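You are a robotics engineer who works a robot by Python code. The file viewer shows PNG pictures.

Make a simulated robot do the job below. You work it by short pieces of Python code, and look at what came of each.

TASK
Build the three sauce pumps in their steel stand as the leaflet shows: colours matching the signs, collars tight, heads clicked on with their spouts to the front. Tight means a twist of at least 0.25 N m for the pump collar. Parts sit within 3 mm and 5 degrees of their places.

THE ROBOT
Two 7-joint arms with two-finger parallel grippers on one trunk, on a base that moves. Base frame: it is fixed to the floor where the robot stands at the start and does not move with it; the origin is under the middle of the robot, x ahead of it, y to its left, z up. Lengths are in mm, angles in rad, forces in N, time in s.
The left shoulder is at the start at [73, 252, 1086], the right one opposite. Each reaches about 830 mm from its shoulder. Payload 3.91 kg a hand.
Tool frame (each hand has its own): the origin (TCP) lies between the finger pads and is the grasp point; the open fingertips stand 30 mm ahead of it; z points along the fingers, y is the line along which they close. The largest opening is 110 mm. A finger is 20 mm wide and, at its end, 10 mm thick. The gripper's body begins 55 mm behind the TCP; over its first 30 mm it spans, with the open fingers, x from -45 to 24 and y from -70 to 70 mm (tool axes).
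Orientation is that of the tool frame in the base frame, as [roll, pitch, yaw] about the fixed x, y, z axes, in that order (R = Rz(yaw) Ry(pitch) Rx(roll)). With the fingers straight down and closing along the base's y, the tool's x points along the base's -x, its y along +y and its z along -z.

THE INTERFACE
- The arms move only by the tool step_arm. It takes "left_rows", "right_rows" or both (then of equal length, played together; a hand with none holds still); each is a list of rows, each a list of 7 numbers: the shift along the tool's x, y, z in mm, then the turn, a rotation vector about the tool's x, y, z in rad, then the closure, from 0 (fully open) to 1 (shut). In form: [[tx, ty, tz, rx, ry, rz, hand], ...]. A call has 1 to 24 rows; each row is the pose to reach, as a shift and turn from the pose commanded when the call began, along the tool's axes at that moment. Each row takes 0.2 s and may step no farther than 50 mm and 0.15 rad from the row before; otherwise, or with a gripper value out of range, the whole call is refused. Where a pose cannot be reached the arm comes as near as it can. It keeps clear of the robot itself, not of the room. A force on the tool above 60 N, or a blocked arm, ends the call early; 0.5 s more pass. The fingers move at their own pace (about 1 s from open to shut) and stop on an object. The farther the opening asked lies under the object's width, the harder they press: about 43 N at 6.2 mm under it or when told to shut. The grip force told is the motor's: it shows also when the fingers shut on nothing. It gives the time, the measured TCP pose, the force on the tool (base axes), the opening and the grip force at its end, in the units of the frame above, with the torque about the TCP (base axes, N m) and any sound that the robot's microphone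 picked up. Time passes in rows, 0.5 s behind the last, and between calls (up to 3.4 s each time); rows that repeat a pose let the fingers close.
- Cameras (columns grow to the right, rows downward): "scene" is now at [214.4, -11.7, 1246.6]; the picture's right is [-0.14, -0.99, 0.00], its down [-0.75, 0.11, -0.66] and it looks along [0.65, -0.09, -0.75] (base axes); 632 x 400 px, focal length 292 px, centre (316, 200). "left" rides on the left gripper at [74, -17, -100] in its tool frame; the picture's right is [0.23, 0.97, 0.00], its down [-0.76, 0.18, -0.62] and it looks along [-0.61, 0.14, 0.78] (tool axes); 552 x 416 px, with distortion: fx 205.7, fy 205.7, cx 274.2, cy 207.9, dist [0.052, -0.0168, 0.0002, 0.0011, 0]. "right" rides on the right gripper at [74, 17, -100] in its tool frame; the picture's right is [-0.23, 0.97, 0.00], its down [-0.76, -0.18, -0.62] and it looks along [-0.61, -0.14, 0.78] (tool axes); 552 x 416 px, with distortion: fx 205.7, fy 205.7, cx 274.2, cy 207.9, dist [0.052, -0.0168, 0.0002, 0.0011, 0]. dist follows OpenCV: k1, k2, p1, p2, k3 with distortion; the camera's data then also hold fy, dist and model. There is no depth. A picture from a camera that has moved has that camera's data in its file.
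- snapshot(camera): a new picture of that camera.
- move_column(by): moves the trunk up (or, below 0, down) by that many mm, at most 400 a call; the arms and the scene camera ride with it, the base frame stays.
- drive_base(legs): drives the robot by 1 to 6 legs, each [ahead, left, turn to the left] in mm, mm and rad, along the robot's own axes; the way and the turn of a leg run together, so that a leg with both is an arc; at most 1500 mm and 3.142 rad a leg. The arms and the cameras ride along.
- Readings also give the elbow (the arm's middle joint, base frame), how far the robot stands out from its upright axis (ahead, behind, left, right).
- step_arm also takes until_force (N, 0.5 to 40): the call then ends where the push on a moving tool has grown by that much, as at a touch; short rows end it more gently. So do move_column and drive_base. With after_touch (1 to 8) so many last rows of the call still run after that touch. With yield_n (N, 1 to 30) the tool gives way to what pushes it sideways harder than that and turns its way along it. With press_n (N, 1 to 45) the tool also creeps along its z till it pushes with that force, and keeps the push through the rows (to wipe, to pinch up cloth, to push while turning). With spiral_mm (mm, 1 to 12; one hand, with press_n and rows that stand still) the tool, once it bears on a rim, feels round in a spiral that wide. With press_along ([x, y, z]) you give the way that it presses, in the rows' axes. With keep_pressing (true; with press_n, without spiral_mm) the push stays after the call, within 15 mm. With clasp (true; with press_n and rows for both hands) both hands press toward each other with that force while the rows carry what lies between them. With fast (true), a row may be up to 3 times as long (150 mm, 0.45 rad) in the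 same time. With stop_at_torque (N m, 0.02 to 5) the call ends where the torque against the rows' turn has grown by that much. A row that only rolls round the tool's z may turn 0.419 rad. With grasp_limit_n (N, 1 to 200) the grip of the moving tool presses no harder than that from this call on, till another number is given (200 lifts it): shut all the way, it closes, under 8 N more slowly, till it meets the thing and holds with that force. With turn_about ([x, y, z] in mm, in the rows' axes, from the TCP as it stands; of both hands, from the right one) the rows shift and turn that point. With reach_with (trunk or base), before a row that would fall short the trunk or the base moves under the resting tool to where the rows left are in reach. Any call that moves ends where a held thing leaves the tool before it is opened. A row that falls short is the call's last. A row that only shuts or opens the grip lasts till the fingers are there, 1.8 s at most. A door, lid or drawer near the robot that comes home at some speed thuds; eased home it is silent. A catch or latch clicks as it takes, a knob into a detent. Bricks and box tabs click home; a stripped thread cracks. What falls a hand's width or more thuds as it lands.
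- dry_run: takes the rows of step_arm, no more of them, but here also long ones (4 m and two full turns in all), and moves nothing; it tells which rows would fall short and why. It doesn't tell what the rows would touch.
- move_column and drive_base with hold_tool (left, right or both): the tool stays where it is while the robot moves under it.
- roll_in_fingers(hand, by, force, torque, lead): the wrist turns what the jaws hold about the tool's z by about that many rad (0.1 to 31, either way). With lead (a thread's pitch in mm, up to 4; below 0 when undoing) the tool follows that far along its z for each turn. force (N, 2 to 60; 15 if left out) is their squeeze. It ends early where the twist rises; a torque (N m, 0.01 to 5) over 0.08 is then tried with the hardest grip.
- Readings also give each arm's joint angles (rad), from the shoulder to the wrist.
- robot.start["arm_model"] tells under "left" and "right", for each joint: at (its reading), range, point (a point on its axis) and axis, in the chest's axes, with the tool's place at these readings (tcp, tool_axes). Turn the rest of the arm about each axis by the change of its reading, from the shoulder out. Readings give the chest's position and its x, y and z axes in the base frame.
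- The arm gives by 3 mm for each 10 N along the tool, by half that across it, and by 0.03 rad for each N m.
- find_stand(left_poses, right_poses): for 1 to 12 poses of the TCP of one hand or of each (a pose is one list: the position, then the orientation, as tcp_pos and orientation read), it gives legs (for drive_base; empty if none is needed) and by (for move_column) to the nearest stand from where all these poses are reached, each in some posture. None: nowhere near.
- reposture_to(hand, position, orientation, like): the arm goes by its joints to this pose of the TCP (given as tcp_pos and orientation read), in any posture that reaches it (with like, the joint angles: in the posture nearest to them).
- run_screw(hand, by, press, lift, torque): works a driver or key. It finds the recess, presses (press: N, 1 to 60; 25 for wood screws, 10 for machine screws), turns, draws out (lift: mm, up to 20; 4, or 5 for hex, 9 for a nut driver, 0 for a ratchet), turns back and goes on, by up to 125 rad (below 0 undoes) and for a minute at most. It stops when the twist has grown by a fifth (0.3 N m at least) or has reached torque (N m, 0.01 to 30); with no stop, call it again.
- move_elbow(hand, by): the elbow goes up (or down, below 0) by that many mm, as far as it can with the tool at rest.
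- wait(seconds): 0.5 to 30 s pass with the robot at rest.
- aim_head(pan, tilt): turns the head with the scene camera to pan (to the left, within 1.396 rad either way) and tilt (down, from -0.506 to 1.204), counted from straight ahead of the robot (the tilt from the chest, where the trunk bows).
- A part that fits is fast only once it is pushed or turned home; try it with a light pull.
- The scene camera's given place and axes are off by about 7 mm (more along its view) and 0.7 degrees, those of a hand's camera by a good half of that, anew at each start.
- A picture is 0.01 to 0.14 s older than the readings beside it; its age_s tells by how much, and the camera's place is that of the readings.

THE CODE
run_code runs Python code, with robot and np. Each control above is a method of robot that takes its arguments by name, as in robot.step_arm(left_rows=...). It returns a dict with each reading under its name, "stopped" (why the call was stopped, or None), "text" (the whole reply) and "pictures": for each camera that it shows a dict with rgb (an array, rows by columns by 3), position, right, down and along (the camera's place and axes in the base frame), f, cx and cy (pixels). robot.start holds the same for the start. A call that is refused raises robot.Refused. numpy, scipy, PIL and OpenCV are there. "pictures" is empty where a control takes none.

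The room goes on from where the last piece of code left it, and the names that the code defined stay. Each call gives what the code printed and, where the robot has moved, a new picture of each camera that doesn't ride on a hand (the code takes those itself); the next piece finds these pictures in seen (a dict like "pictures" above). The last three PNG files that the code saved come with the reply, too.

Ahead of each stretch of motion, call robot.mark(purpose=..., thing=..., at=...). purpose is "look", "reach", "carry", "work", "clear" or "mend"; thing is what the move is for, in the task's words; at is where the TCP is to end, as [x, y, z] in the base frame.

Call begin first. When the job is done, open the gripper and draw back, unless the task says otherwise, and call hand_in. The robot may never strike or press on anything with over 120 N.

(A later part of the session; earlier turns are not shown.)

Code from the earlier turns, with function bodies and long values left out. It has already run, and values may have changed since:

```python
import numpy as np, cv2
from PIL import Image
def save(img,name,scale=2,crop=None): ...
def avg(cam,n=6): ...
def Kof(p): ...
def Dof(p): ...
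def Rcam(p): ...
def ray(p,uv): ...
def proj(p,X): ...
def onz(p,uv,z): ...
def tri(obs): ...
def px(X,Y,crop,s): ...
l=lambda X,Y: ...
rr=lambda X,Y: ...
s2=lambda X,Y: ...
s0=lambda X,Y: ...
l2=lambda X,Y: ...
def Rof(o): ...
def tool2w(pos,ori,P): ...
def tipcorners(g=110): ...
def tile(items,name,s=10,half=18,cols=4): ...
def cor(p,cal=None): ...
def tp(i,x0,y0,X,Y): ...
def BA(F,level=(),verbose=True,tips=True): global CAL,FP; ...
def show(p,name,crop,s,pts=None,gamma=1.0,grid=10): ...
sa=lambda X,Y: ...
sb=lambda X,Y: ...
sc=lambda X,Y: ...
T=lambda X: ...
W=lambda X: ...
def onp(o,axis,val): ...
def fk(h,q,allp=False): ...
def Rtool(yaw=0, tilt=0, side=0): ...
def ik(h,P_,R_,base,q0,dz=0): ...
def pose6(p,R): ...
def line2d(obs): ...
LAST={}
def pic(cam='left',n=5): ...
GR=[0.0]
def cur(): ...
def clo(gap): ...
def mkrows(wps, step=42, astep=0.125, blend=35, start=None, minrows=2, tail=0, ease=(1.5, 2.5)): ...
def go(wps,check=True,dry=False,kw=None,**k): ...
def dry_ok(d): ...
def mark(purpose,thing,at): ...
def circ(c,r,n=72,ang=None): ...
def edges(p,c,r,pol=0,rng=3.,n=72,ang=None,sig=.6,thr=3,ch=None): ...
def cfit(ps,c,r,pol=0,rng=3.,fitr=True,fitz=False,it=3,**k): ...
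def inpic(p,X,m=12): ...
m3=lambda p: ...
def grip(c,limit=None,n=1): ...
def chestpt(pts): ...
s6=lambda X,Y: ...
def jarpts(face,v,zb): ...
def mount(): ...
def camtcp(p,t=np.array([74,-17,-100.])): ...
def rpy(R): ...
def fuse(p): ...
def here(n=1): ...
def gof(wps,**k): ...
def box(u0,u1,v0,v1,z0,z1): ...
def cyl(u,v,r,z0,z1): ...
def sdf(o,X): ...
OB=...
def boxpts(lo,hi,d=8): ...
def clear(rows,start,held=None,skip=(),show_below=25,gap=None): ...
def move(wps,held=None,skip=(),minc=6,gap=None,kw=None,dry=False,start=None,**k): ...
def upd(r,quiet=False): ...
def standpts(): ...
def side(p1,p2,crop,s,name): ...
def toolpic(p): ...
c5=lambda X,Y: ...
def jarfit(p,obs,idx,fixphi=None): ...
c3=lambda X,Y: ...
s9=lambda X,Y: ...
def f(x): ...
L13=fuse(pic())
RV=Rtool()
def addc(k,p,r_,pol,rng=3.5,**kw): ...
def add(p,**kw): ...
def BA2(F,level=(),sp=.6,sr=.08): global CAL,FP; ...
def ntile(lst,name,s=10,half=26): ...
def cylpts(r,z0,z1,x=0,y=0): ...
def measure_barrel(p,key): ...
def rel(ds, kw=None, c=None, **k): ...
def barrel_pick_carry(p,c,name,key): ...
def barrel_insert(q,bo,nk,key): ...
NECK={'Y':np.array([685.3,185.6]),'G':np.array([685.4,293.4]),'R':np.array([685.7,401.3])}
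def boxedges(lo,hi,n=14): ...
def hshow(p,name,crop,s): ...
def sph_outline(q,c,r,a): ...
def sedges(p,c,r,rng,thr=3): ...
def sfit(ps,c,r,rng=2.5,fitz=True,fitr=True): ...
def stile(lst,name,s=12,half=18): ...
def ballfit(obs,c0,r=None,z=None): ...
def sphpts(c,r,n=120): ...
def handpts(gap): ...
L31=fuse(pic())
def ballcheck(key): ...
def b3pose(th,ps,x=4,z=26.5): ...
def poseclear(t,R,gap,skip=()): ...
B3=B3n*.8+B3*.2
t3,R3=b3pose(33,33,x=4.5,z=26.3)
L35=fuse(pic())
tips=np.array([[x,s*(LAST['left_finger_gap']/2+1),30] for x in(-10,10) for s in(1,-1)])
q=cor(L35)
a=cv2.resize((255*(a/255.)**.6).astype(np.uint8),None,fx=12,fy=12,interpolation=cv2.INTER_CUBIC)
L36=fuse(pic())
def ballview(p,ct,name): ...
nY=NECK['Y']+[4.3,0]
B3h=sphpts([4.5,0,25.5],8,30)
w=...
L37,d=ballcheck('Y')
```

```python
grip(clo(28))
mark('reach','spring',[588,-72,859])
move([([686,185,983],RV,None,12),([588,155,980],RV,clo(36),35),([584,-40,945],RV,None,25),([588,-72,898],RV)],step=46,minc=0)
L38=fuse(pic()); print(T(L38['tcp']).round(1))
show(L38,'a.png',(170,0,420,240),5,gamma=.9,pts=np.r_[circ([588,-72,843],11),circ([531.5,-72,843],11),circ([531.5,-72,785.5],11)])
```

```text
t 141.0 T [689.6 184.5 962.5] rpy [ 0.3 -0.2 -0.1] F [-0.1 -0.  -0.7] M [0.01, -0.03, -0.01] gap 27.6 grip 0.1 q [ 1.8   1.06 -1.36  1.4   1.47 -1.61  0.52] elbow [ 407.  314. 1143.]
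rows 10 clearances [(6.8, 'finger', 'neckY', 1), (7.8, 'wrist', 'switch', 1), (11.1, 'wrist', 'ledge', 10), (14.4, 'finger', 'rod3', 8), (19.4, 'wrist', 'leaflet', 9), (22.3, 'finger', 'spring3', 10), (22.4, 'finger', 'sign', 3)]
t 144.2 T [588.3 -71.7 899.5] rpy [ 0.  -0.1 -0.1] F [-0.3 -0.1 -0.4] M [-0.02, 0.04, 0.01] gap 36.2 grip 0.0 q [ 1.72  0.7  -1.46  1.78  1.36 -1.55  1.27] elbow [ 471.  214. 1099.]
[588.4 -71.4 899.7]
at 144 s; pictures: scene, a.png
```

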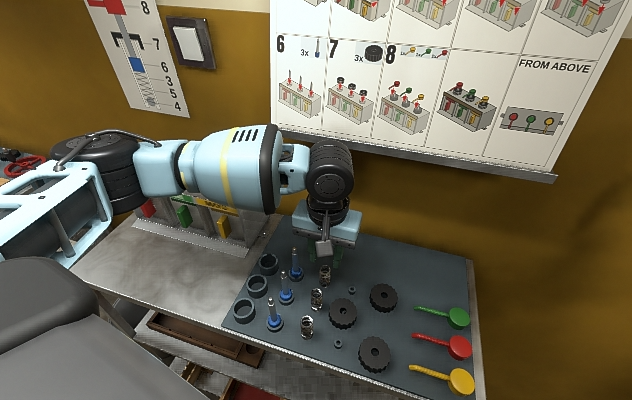

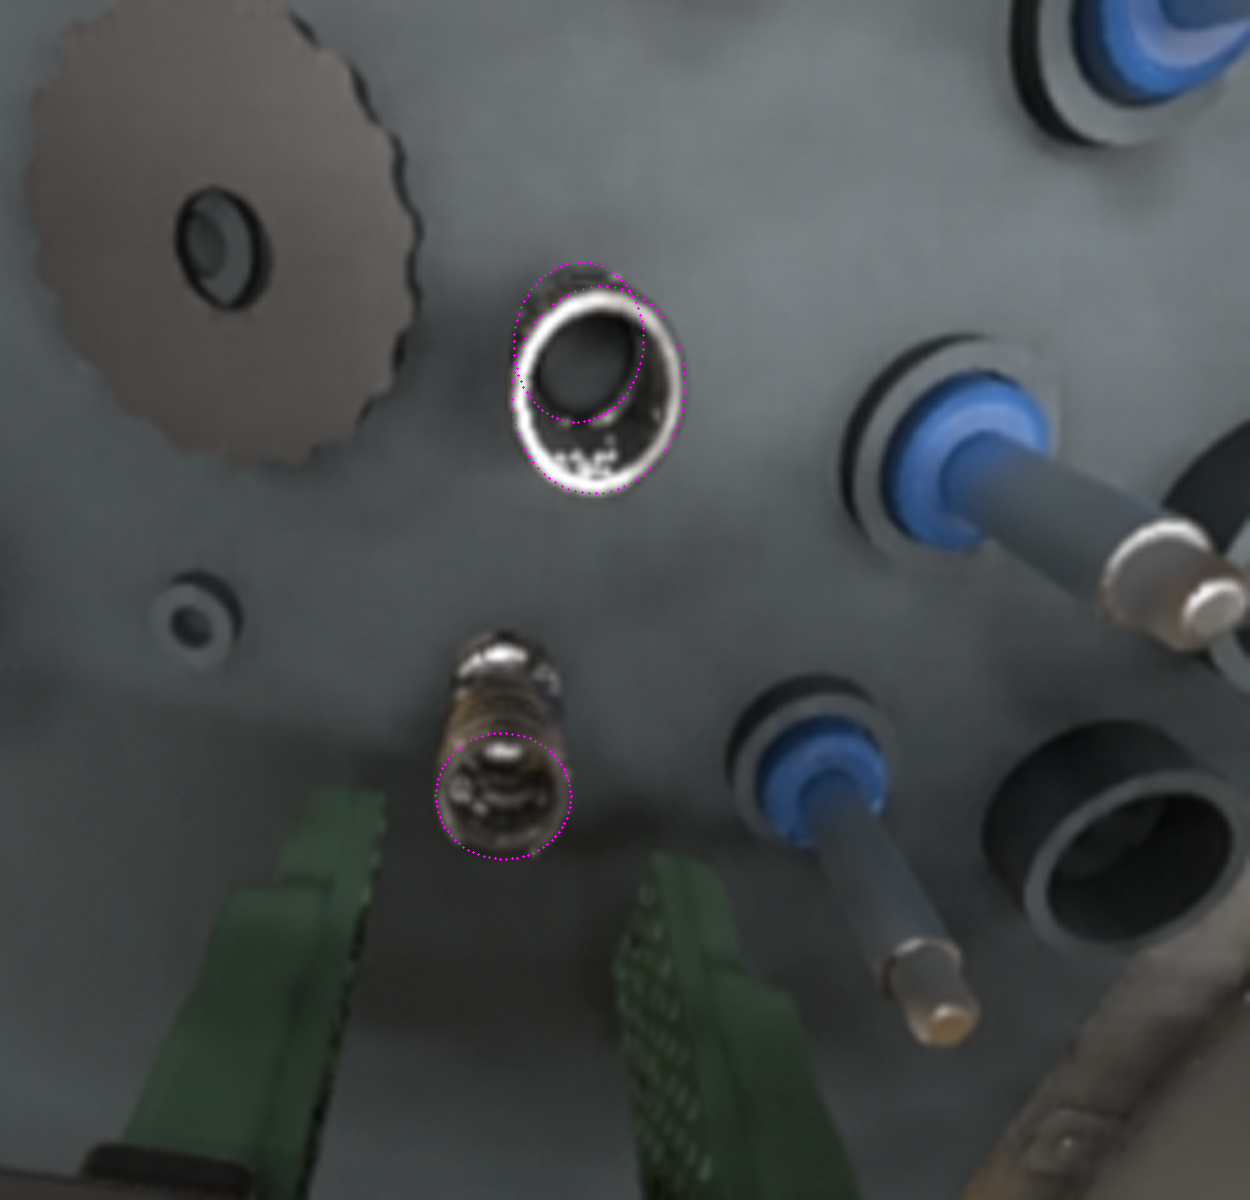

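```python
SPR=cylpts(10.8,16,73.5)
def spring_pick_carry(p,c,name,key):
    mark('reach','spring',[c[0],c[1],859])
    move([([c[0],c[1],859],RV,clo(32))],start=(p['tcp'],p['R']),skip=(name,),step=25)
    grip(1.0,limit=12); OB.pop(name)
    n=NECK[key]; mark('carry','spring',[*n,1008])
    move([([c[0],c[1],900],RV,None,20),([min(c[0]+10,583),-50,995],RV,None,30),([min(c[0]+60,586),140,1022],RV,None,35),([n[0]-10,n[1]-(15 if key!='Y' else 5),1026],RV,None,15),([*n,1008],RV)],held=SPR,gap=21,step=44,minc=-1,skip=('mat','table'))
    q=fuse(pic()); t=T(q['tcp'])
    bore=cfit(q,[*n,928.3],20.5,0,rng=4,fitr=False,ang=np.r_[100:261:3]); print(t.round(1),bore)
    show(q,'a.png',(230,105,320,215),9,gamma=.9,pts=np.r_[circ(bore[0],12.3,36),circ(t-[0,0,73.5],10.7,36),circ(t-[0,0,16],10.7,36)])
    return q,bore[0]-t
L39,d=spring_pick_carry(L38,[588,-72],'spring3','R'); print(d)
S11=pic('scene'); show(S11,'b.png',(100,90,300,270),7,gamma=.8)
```

```text
rows 4 clearances [(10.9, 'wrist', 'ledge', 1), (21.7, 'wrist', 'leaflet', 1), (24.7, 'finger', 'rod3', 1)]
t 145.3 T [588.1 -72.8 860.4] rpy [-0.1  0.4  0. ] F [ 0.6  0.9 -0.3] M [0.01, 0.0, 0.0] gap 32.2 grip 0.1 q [ 1.65  0.68 -1.49  1.74  1.3  -1.49  1.26] elbow [ 468.  209. 1083.]
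t 146.3 T [588.1 -72.8 860.5] rpy [-0.1  0.4  0. ] F [ 0.2 -0.2  0.8] M [-0.03, 0.02, 0.03] gap 22.8 grip 10.2 q [ 1.65  0.68 -1.48  1.74  1.3  -1.49  1.26] elbow [ 468.  209. 1083.]
rows 16 clearances [(5.5, 'held', 'neckR', 16), (11.0, 'wrist', 'ledge', 2), (19.0, 'wrist', 'leaflet', 2), (21.7, 'held', 'sign', 10), (23.5, 'held', 'stand', 16), (23.6, 'held', 'neckG', 13), (25.0, 'body', 'ledge', 7)]
t 149.8 T [ 684.5  402.3 1006.1] rpy [-0.2  0.1  0. ] F [-0.3 -0.  -0.2] M [-0.01, 0.0, -0.01] gap 22.7 grip 10.2 q [ 1.92  1.18 -1.34  0.87  1.44 -1.69 -0.12] elbow [ 384.  336. 1166.]
[ 684.4  402.1 1006.3] (array([685.27364328, 400.90372447, 928.3       ]), 20.5, np.float64(0.10376036846362123), 54)
[  0.90332259  -1.16386779 -77.9536547 ]
at 150 s; pictures: scene, a.png, b.png
```

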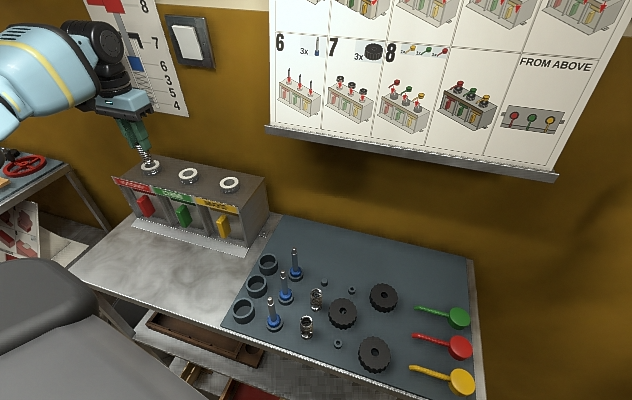

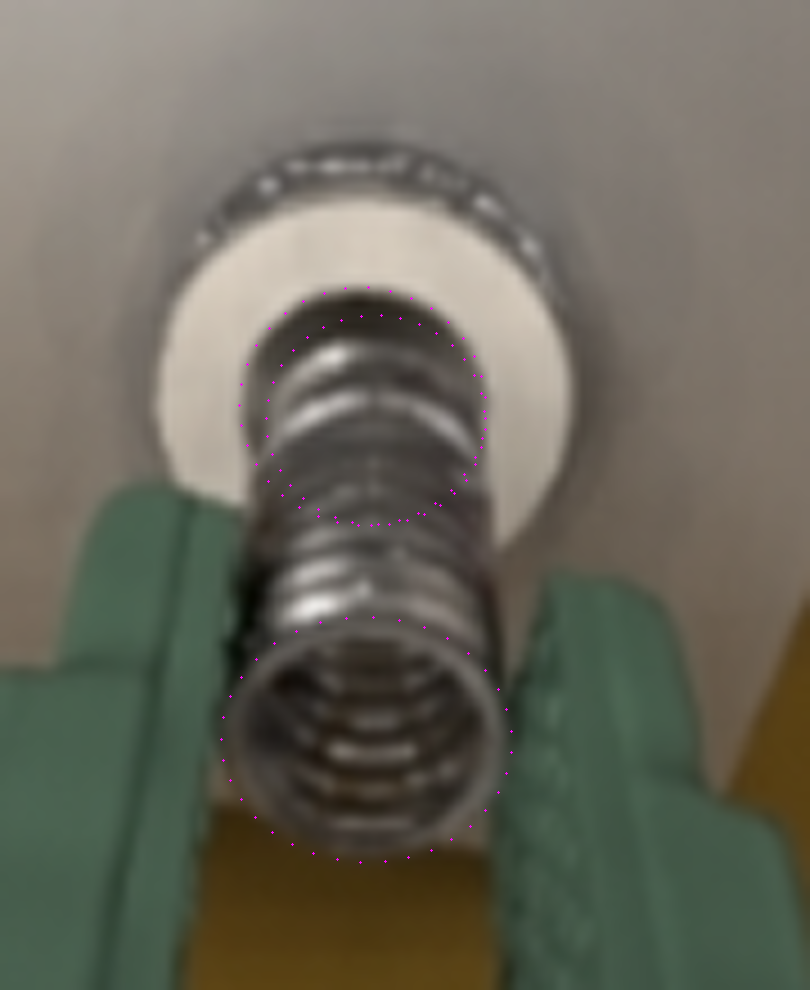

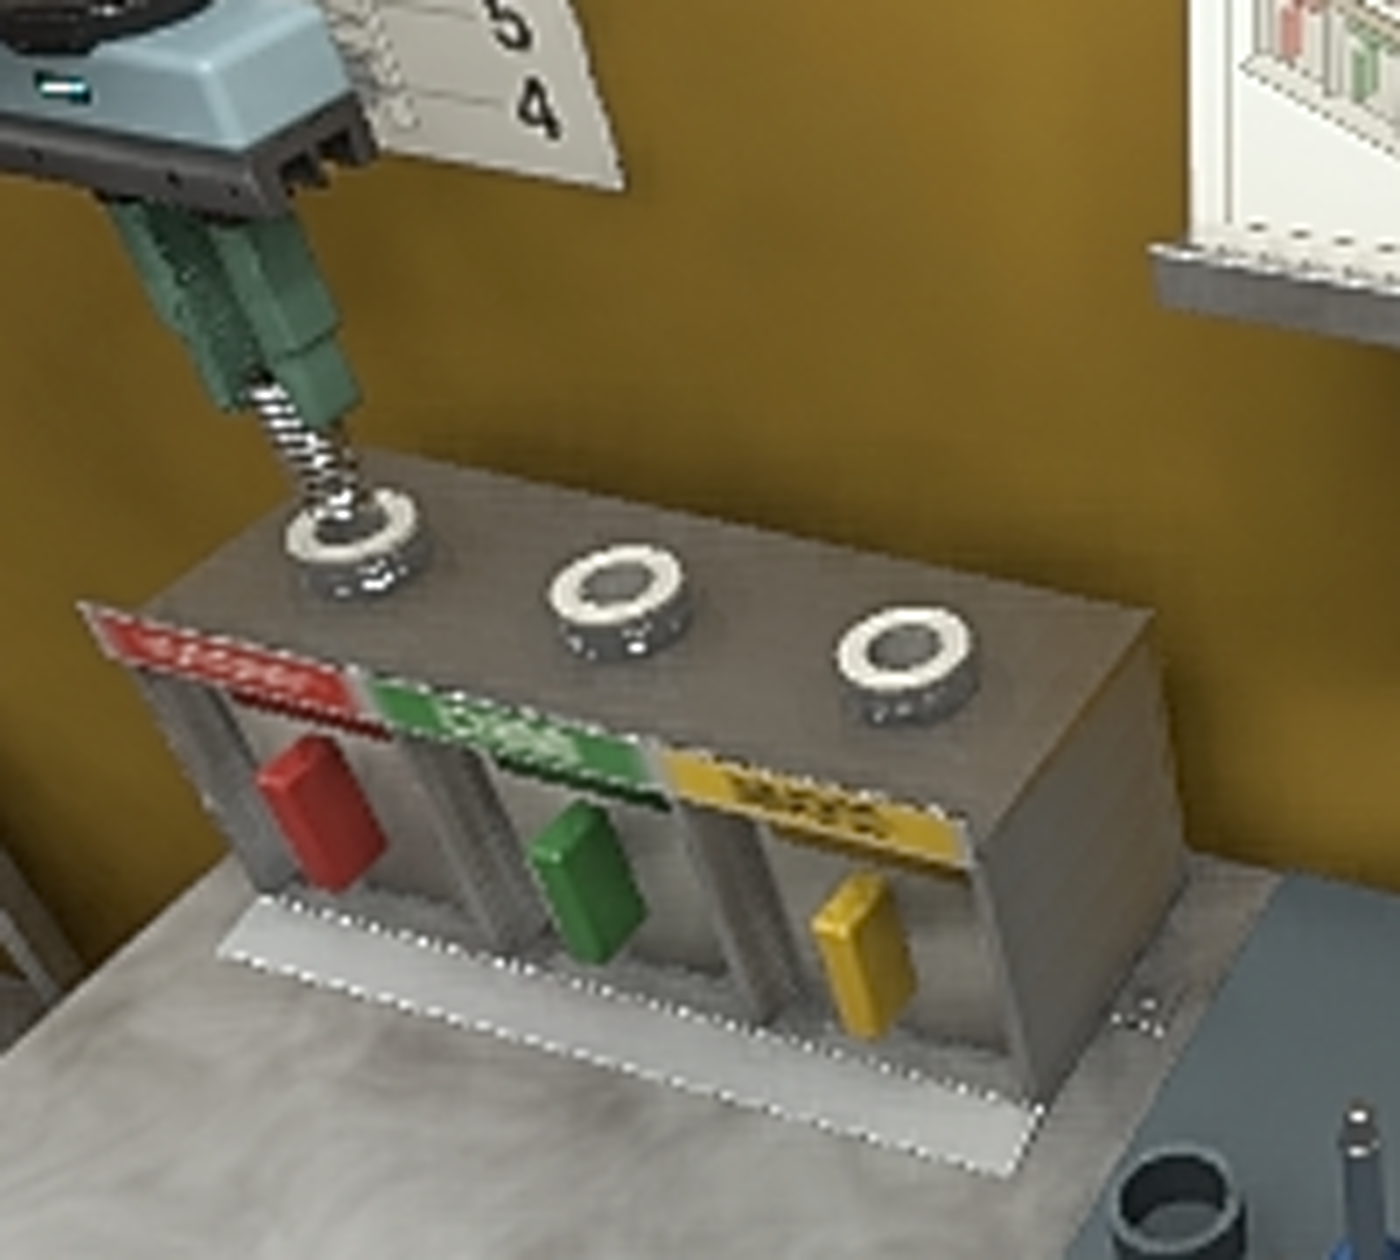

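```python
def spring_insert(q,d,key):
    d=np.array(d[:2]); mark('carry','spring',[*NECK[key],963])
    r=rel([(*d,-1.5),(*d,-16)],kw=dict(until_force=2),step=4,ease=(1,1))
    if r['stopped']:
        p=fuse(pic()); show(p,'a.png',(230,105,320,215),9,gamma=.8); return False
    z=T(here()[0])[2]
    r=rel([(0,0,962.5-z)],step=14,ease=(1,2))
    mark('clear','spring',[*NECK[key],985])
    grip(clo(36))
    p=fuse(pic()); show(p,'b.png',(215,125,335,235),6,gamma=.7)
    return True
_avg=avg
def avg(cam,n=6):
    rs=[robot.snapshot(camera=cam) for i in range(n)]
    for r in rs:
        if 'heard' in r['text']: print('   (snapshot)',[l for l in r['text'].split('\n') if 'heard' in l])
    ps=[r['pictures'][cam] for r in rs]
    q=dict(ps[-1]); q['rgb']=np.clip(np.mean([p['rgb'].astype(float) for p in ps],0)+.5,0,255).astype(np.uint8); return q
def to_spring(key,c):
    n=NECK[key]; mark('reach','spring',[c[0],c[1],859])
    move([([n[0]-4,n[1]-2,983],RV,None,12),([585,min(n[1]-30,200),980],RV,clo(36),35),([c[0],-35,948],RV,None,25),([c[0],c[1],898],RV)],step=48,minc=0)
    p=fuse(pic()); cc=cfit(p,[c[0],c[1],843],10.5,0,rng=3,fitr=False); print(T(p['tcp']).round(1),cc)
    show(p,'a.png',(230,110,320,200),8,gamma=.8,pts=circ(cc[0],10.5,36)); return p,cc[0]
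ok=spring_insert(L39,d-[0.5,0,0],'R')
if ok: L40,c=to_spring('R',[531.7,-72])
```

```text
t 151.4 T [684.2 400.4 997. ] rpy [-0.1  0.   0. ] F [-0.2  0.1  0.7] M [-0.01, -0.04, 0.0] gap 22.7 grip 10.4 q [ 1.9   1.18 -1.33  0.88  1.44 -1.67 -0.11] elbow [ 384.  337. 1163.]
   > stopped in row 5 (left hand): the force on the tool changed by as much as was asked; the commanded pose now lies on the row's line, as far along as the tool got
at 151 s; pictures: scene, a.png
```

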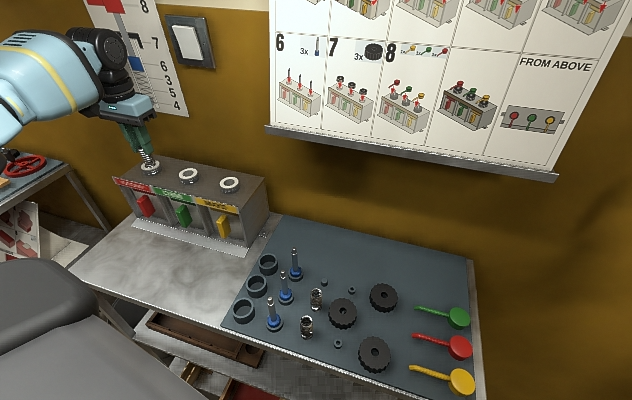

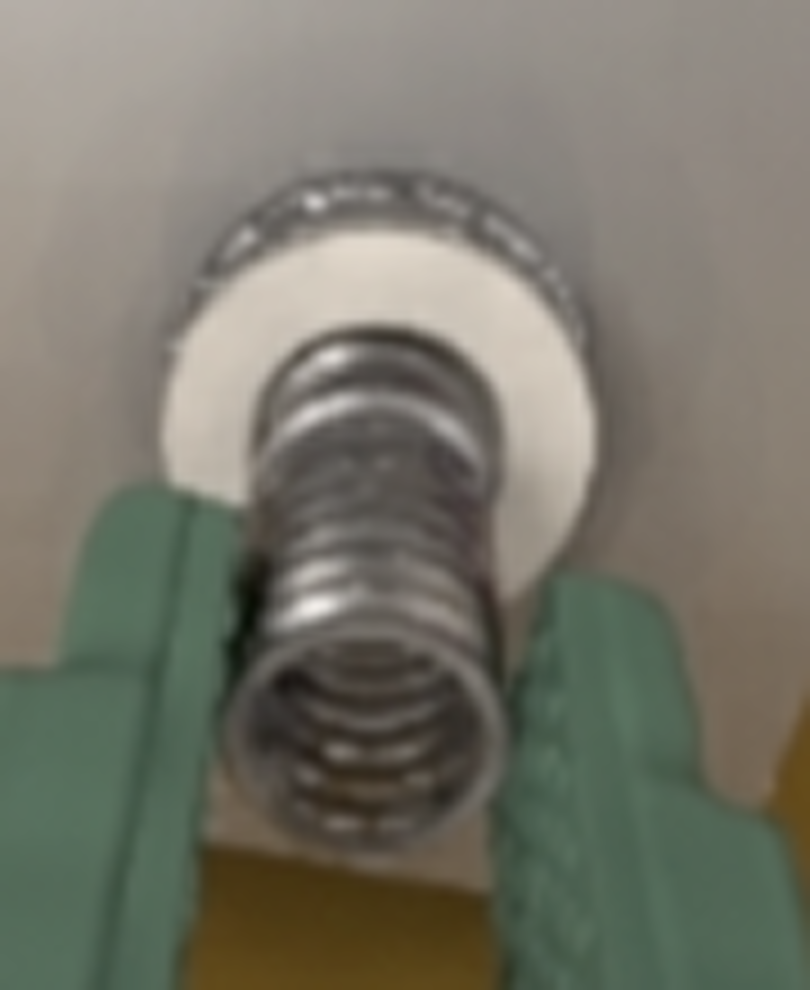

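```python
def spring_finish(key):
    z=T(here()[0])[2]
    r=rel([(0,0,962.5-z)],step=12,ease=(1,2))
    mark('clear','spring',[*NECK[key],985])
    grip(clo(36))
    p=fuse(pic()); show(p,'b.png',(215,125,335,235),6,gamma=.7)
r=rel([(0.9,0.6,0.5,.3),(0.9,0.6,-12)],kw=dict(until_force=2.5),step=3,ease=(1,1))
if r['stopped']:
    p=fuse(pic()); show(p,'a.png',(230,105,320,215),9,gamma=.8)
else:
    spring_finish('R')
    L40,c=to_spring('R',[531.7,-72])
```

```text
t 152.5 T [685.7 399.9 996.7] rpy [ 0.   0.  -0.1] F [-0.4 -0.  -0.4] M [0.02, -0.03, 0.0] gap 22.7 grip 9.7 q [ 1.89  1.17 -1.33  0.87  1.44 -1.67 -0.11] elbow [ 387.  337. 1161.]
   > stopped in row 3 (left hand): the force on the tool changed by as much as was asked; the commanded pose now lies on the row's line, as far along as the tool got
at 153 s; pictures: scene, a.png
```

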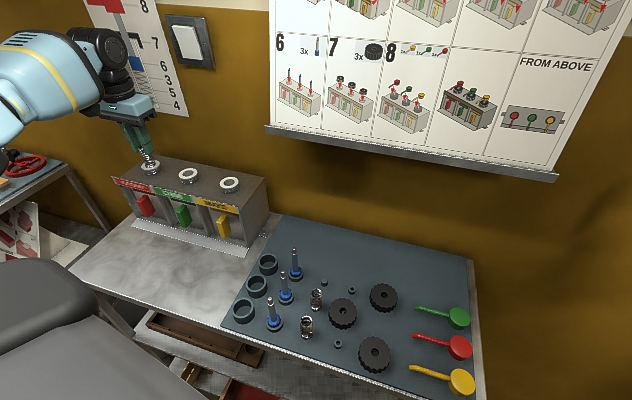

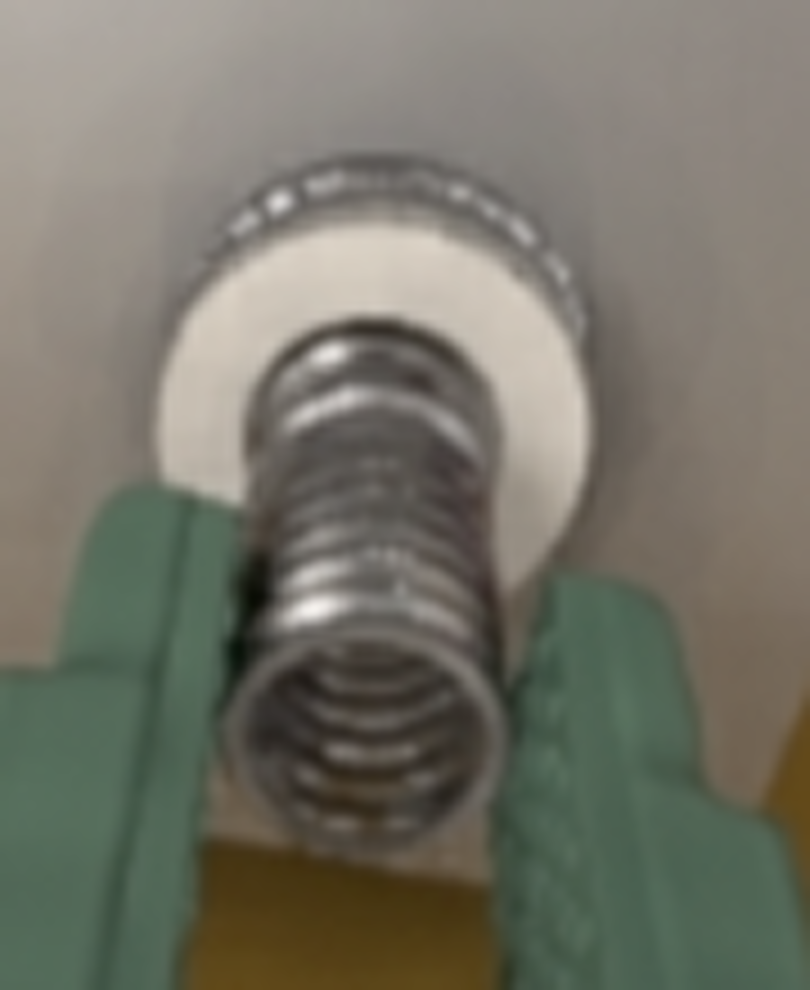

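```python
L40=fuse(pic(n=8)); t=T(L40['tcp']); print(t, rpy(L40['R']))
S12=pic('scene',10)
def multi(lst,name):
    T_=[]
    for p,c,half,s,pts in lst:
        u=proj(cor(p),W(c))[0]; x0,y0=int(u[0])-half,int(u[1])-half
        im=cv2.copyMakeBorder(p['rgb'],100,100,100,100,cv2.BORDER_CONSTANT)[y0+100:y0+100+2*half,x0+100:x0+100+2*half]
        im=cv2.resize((255*(im/255.)**.7).astype(np.uint8),(720,720),interpolation=cv2.INTER_CUBIC); s=360/half
        for q in proj(cor(p),pts): cv2.circle(im,(int((q[0]-x0+.5)*s),int((q[1]-y0+.5)*s)),1,(255,0,255),-1)
        T_.append(im)
    Image.fromarray(np.hstack(T_)).save(name)
sp=lambda u,v,zs,r=10.4:np.concatenate([circ([u,v,z],r,40) for z in zs])
multi([(L13,[588.5,-72,815],45,0,sp(588.5,-72,(785.7,842))),(L31,[588.5,-72,815],36,0,sp(589.8,-72,(785.7,842)))],'a.png')
multi([(S12,[t[0],t[1],945],20,0,np.r_[sp(t[0],t[1],(t[2]-74.7,t[2]-18.4)),circ([685.3,401,928.3],20.5,40)]),(S11,[684.4,402.1,955],20,0,np.r_[sp(684.4,402.1,(1006.3-74.7,1006.3-18.4)),circ([685.3,401,928.3],20.5,40)])],'b.png')
multi([(L40,t-[0,0,45],48,0,sp(t[0],t[1],(t[2]-74.7,t[2]-18.4))),(L39,T(L39['tcp'])-[0,0,45],48,0,sp(684.4,402.1,(1006.3-74.7,1006.3-18.4)))],'c.png')
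```

```text
[685.83259812 400.14770443 997.06737489] [ 0.06 -0.   -0.  ]
at 153 s; pictures: a.png, b.png, c.png
```

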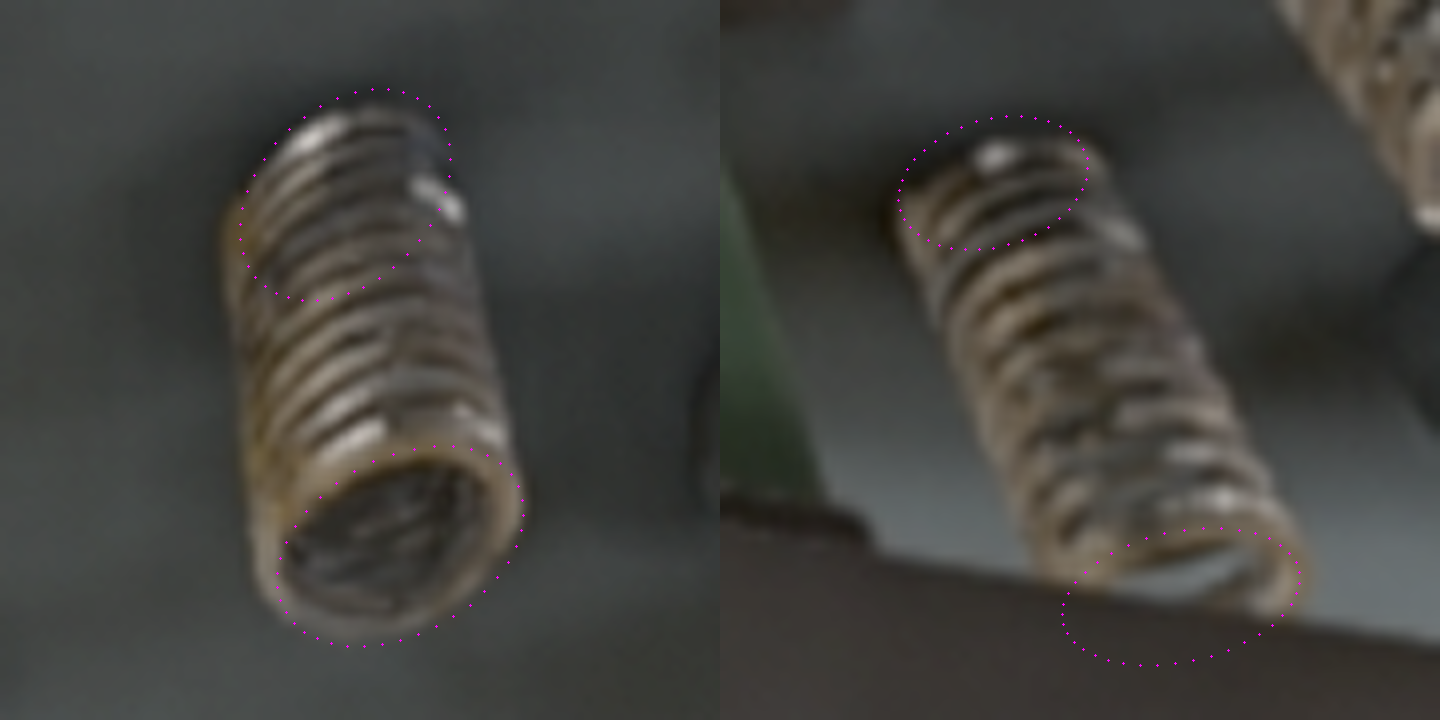

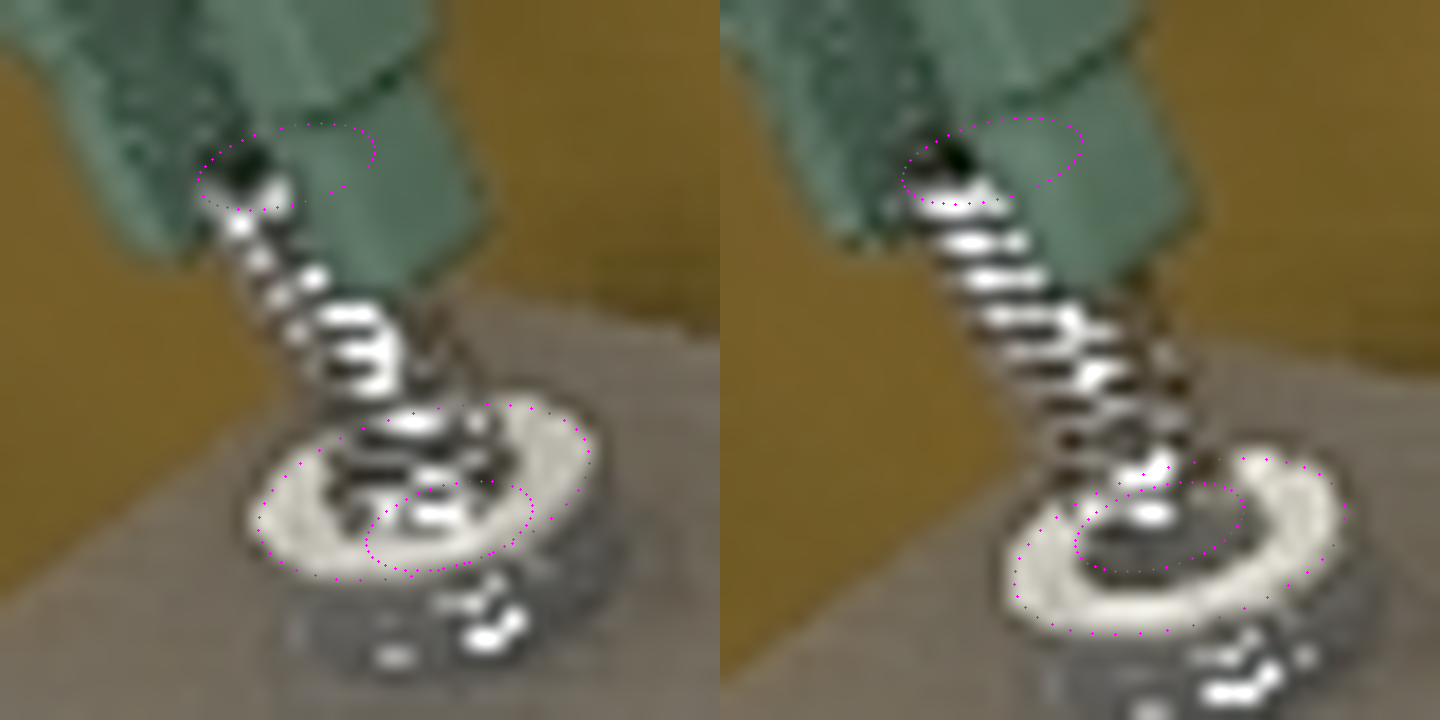

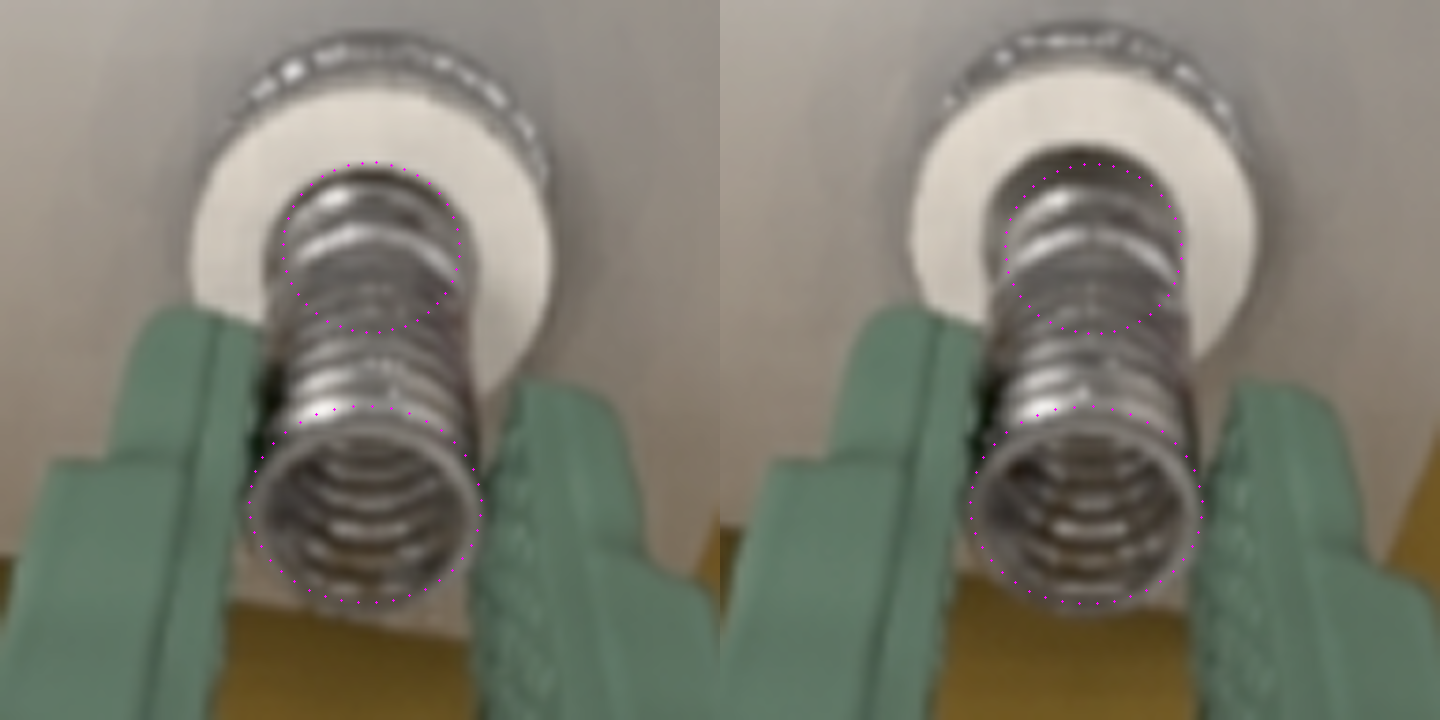

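```python
def pressrows(offs,n,kw=None):
    p,R=here(); rows=[list(map(float,R.T@W([a,b,0])))+[0,0,0,GR[0]] for a,b in offs]
    return upd(robot.step_arm(left_rows=rows,press_n=n,**(kw or {})))
r=pressrows([(-0.6,0),(-1.1,0),(-1.1,0.3),(-1.1,0)],2)
p=fuse(pic()); print(T(p['tcp']).round(1)); show(p,'a.png',(230,105,320,215),9,gamma=.8)
```

```text
t 153.5 T [685.3 400.2 994. ] rpy [ 0.   0.  -0.1] F [ 0.1 -0.3 -0.1] M [0.0, 0.01, 0.0] gap 22.7 grip 10.9 q [ 1.89  1.18 -1.33  0.88  1.44 -1.66 -0.11] elbow [ 383.  337. 1160.]
[684.9 400.2 993.9]
at 154 s; pictures: scene, a.png
```

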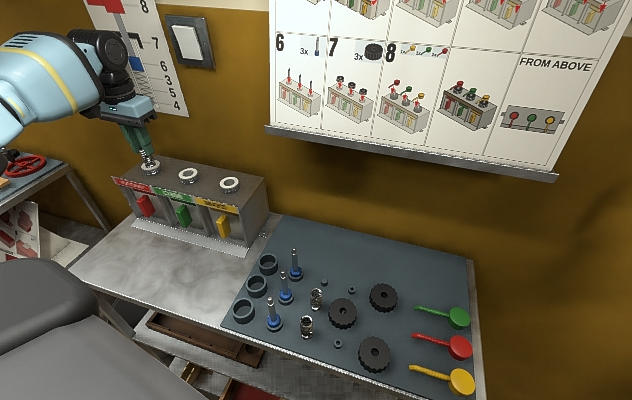

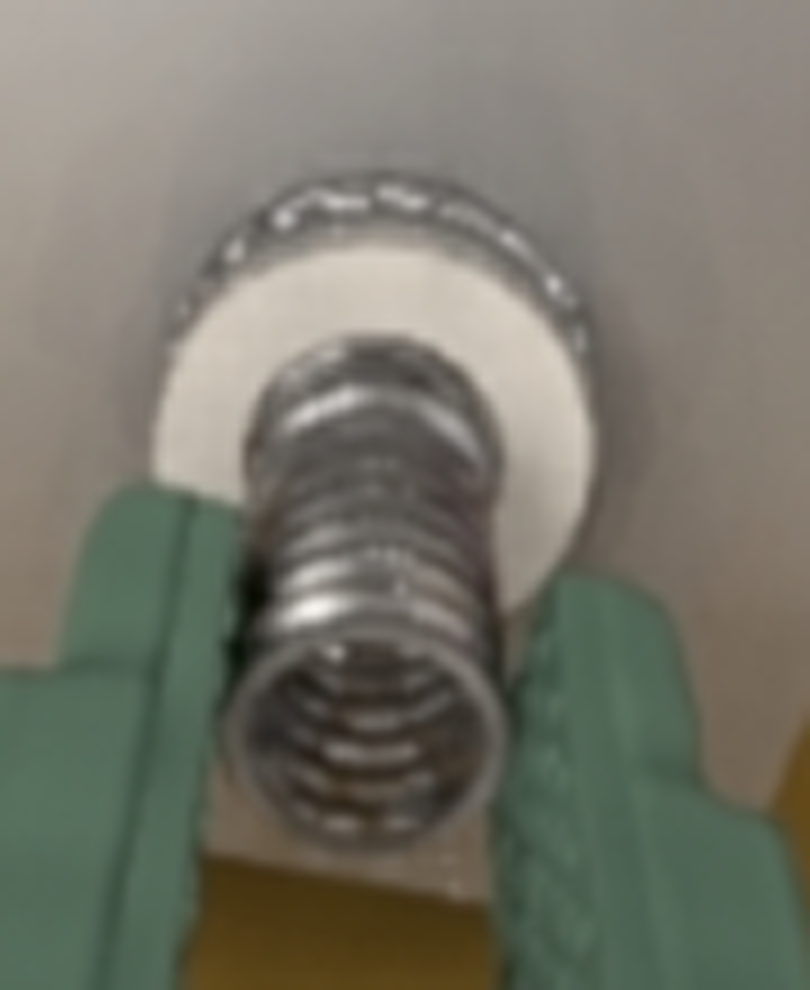

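```python
r=rel([(-0.2,0.2,-4),(-0.2,0.2,-31)],kw=dict(until_force=3.5),step=5,ease=(1,1))
if r['stopped']:
    p=fuse(pic()); show(p,'a.png',(230,105,320,215),9,gamma=.8)
else:
    mark('clear','spring',[*NECK['R'],985])
    grip(clo(36))
    p=fuse(pic()); show(p,'b.png',(215,125,335,235),6,gamma=.6)
```

```text
t 155.5 T [686.1 401.  962.4] rpy [-0.   0.  -0.1] F [ 0.   0.  -0.5] M [0.01, -0.02, -0.02] gap 22.7 grip 10.2 q [ 1.81  1.18 -1.32  0.88  1.46 -1.6  -0.11] elbow [ 381.  338. 1148.]
t 156.0 T [686.1 401.  962.4] rpy [-0.  -0.1 -0.1] F [ 0.  -0.5  0.1] M [0.04, -0.02, -0.01] gap 35.5 grip 0.1 q [ 1.81  1.18 -1.32  0.88  1.46 -1.6  -0.11] elbow [ 381.  338. 1148.]
at 156 s; pictures: scene, b.png
```

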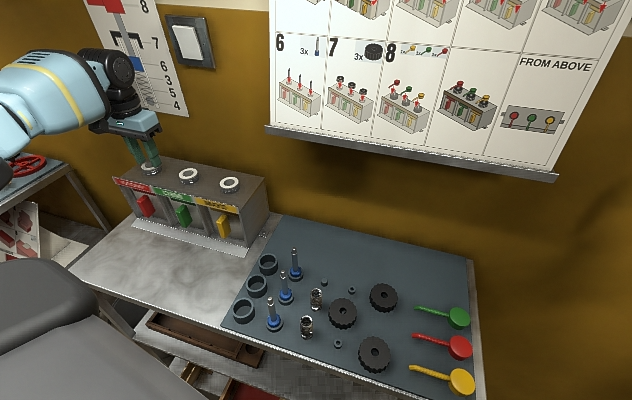

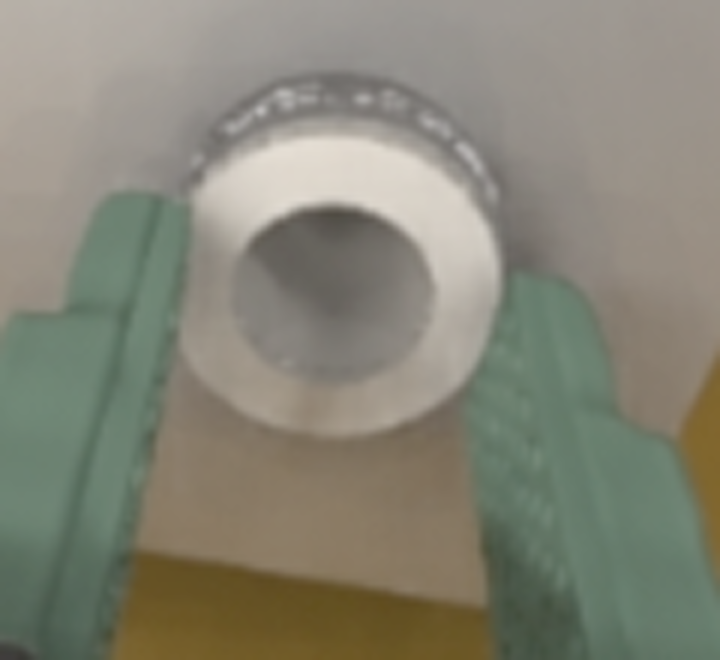

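```python
L41,c=to_spring('R',[531.7,-72])
```

```text
rows 14 clearances [(7.0, 'finger', 'neckR', 1), (13.1, 'finger', 'rod2', 12), (22.3, 'finger', 'spring2', 14), (22.9, 'finger', 'sign', 5), (23.7, 'finger', 'neckG', 3), (25.0, 'finger', 'stand', 1)]
t 159.3 T [530.6 -72.3 899. ] rpy [ 0.   0.  -0.1] F [ 0.3 -0.6  0.7] M [0.0, 0.01, 0.0] gap 35.5 grip 0.1 q [ 1.69  0.74 -1.46  2.    1.34 -1.58  1.45] elbow [ 464.  227. 1093.]
[530.2 -73.1 899.4] (array([533.78537245, -71.17007234, 843.        ]), 10.5, np.float64(0.30486901904256836), 52)
at 159 s; pictures: scene, a.png
```

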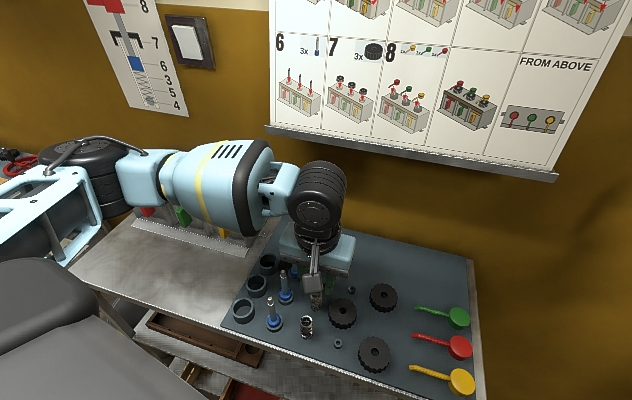

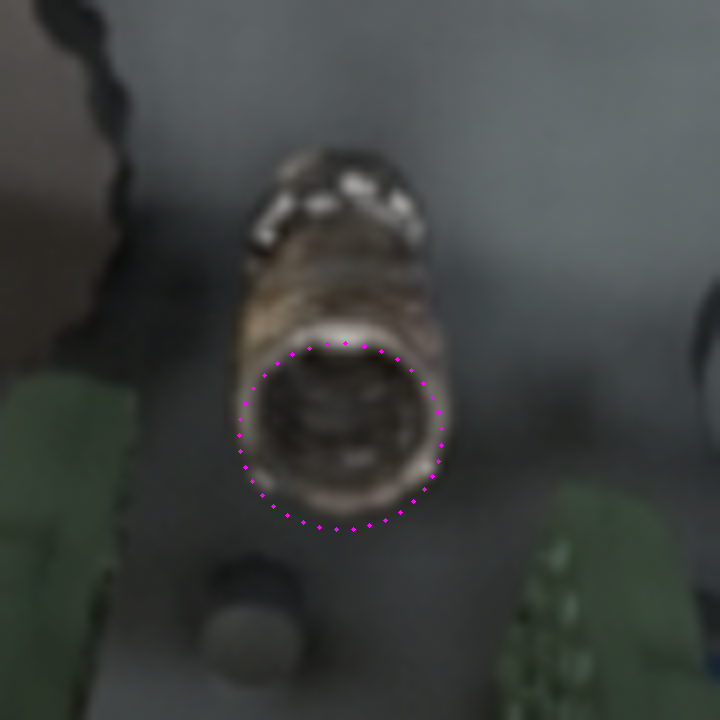

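```python
SPR=cylpts(11.6,16,72.5)
L42,d=spring_pick_carry(L41,[531.6,-71.4],'spring2','G'); print(d)
def pair(ps,crop,s,name,g=.8):
    im=[cv2.resize(np.ascontiguousarray((255*(p['rgb'][crop[1]:crop[3],crop[0]:crop[2]]/255.)**g).astype(np.uint8)),None,fx=s,fy=s,interpolation=cv2.INTER_CUBIC) for p in ps]
    Image.fromarray(np.hstack(im)).save(name)
pair([L39,L42],(230,105,320,215),9,'b.png')
```

```text
rows 4 clearances [(20.5, 'finger', 'collar2', 4)]
t 160.7 T [533.2 -70.8 858.8] rpy [ 0.  -0.1 -0.1] F [-0.1  0.7 -0.1] M [-0.04, 0.0, -0.03] gap 34.5 grip 0.1 q [ 1.62  0.74 -1.49  1.96  1.26 -1.52  1.42] elbow [ 458.  227. 1076.]
t 161.8 T [533.2 -70.8 858.7] rpy [ 0.  -0.1 -0.1] F [1.1 0.5 0.4] M [0.0, 0.03, 0.0] gap 22.4 grip 10.8 q [ 1.62  0.74 -1.49  1.96  1.26 -1.52  1.42] elbow [ 459.  227. 1074.]
rows 14 clearances [(6.5, 'held', 'neckG', 14), (6.7, 'wrist', 'switch', 14), (15.0, 'held', 'collar2', 1), (22.6, 'held', 'sign', 10), (24.3, 'finger', 'collar2', 1), (24.5, 'held', 'stand', 14), (24.6, 'body', 'switch', 14)]
t 163.5 T [ 551.    -9.3 1000.7] rpy [-0.3  0.2 -0.1] F [0.4 0.5 0.4] M [0.03, 0.03, 0.0] gap 11.1 grip 0.2 q [ 1.86  0.93 -1.33  2.04  1.57 -1.72  1.3 ] elbow [ 441.  279. 1145.]
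   > heard: thud
   > stopped in row 7 (left hand): the held thing left the tool; the commanded pose is now the measured one
[ 551.5   -8.1 1000.7] (array([684.89808034, 290.89961453, 928.3       ]), 20.5, np.float64(0.05985742133778714), 54)
[133.4430988  298.97017369 -72.4189011 ]
at 164 s; pictures: scene, a.png, b.png
```

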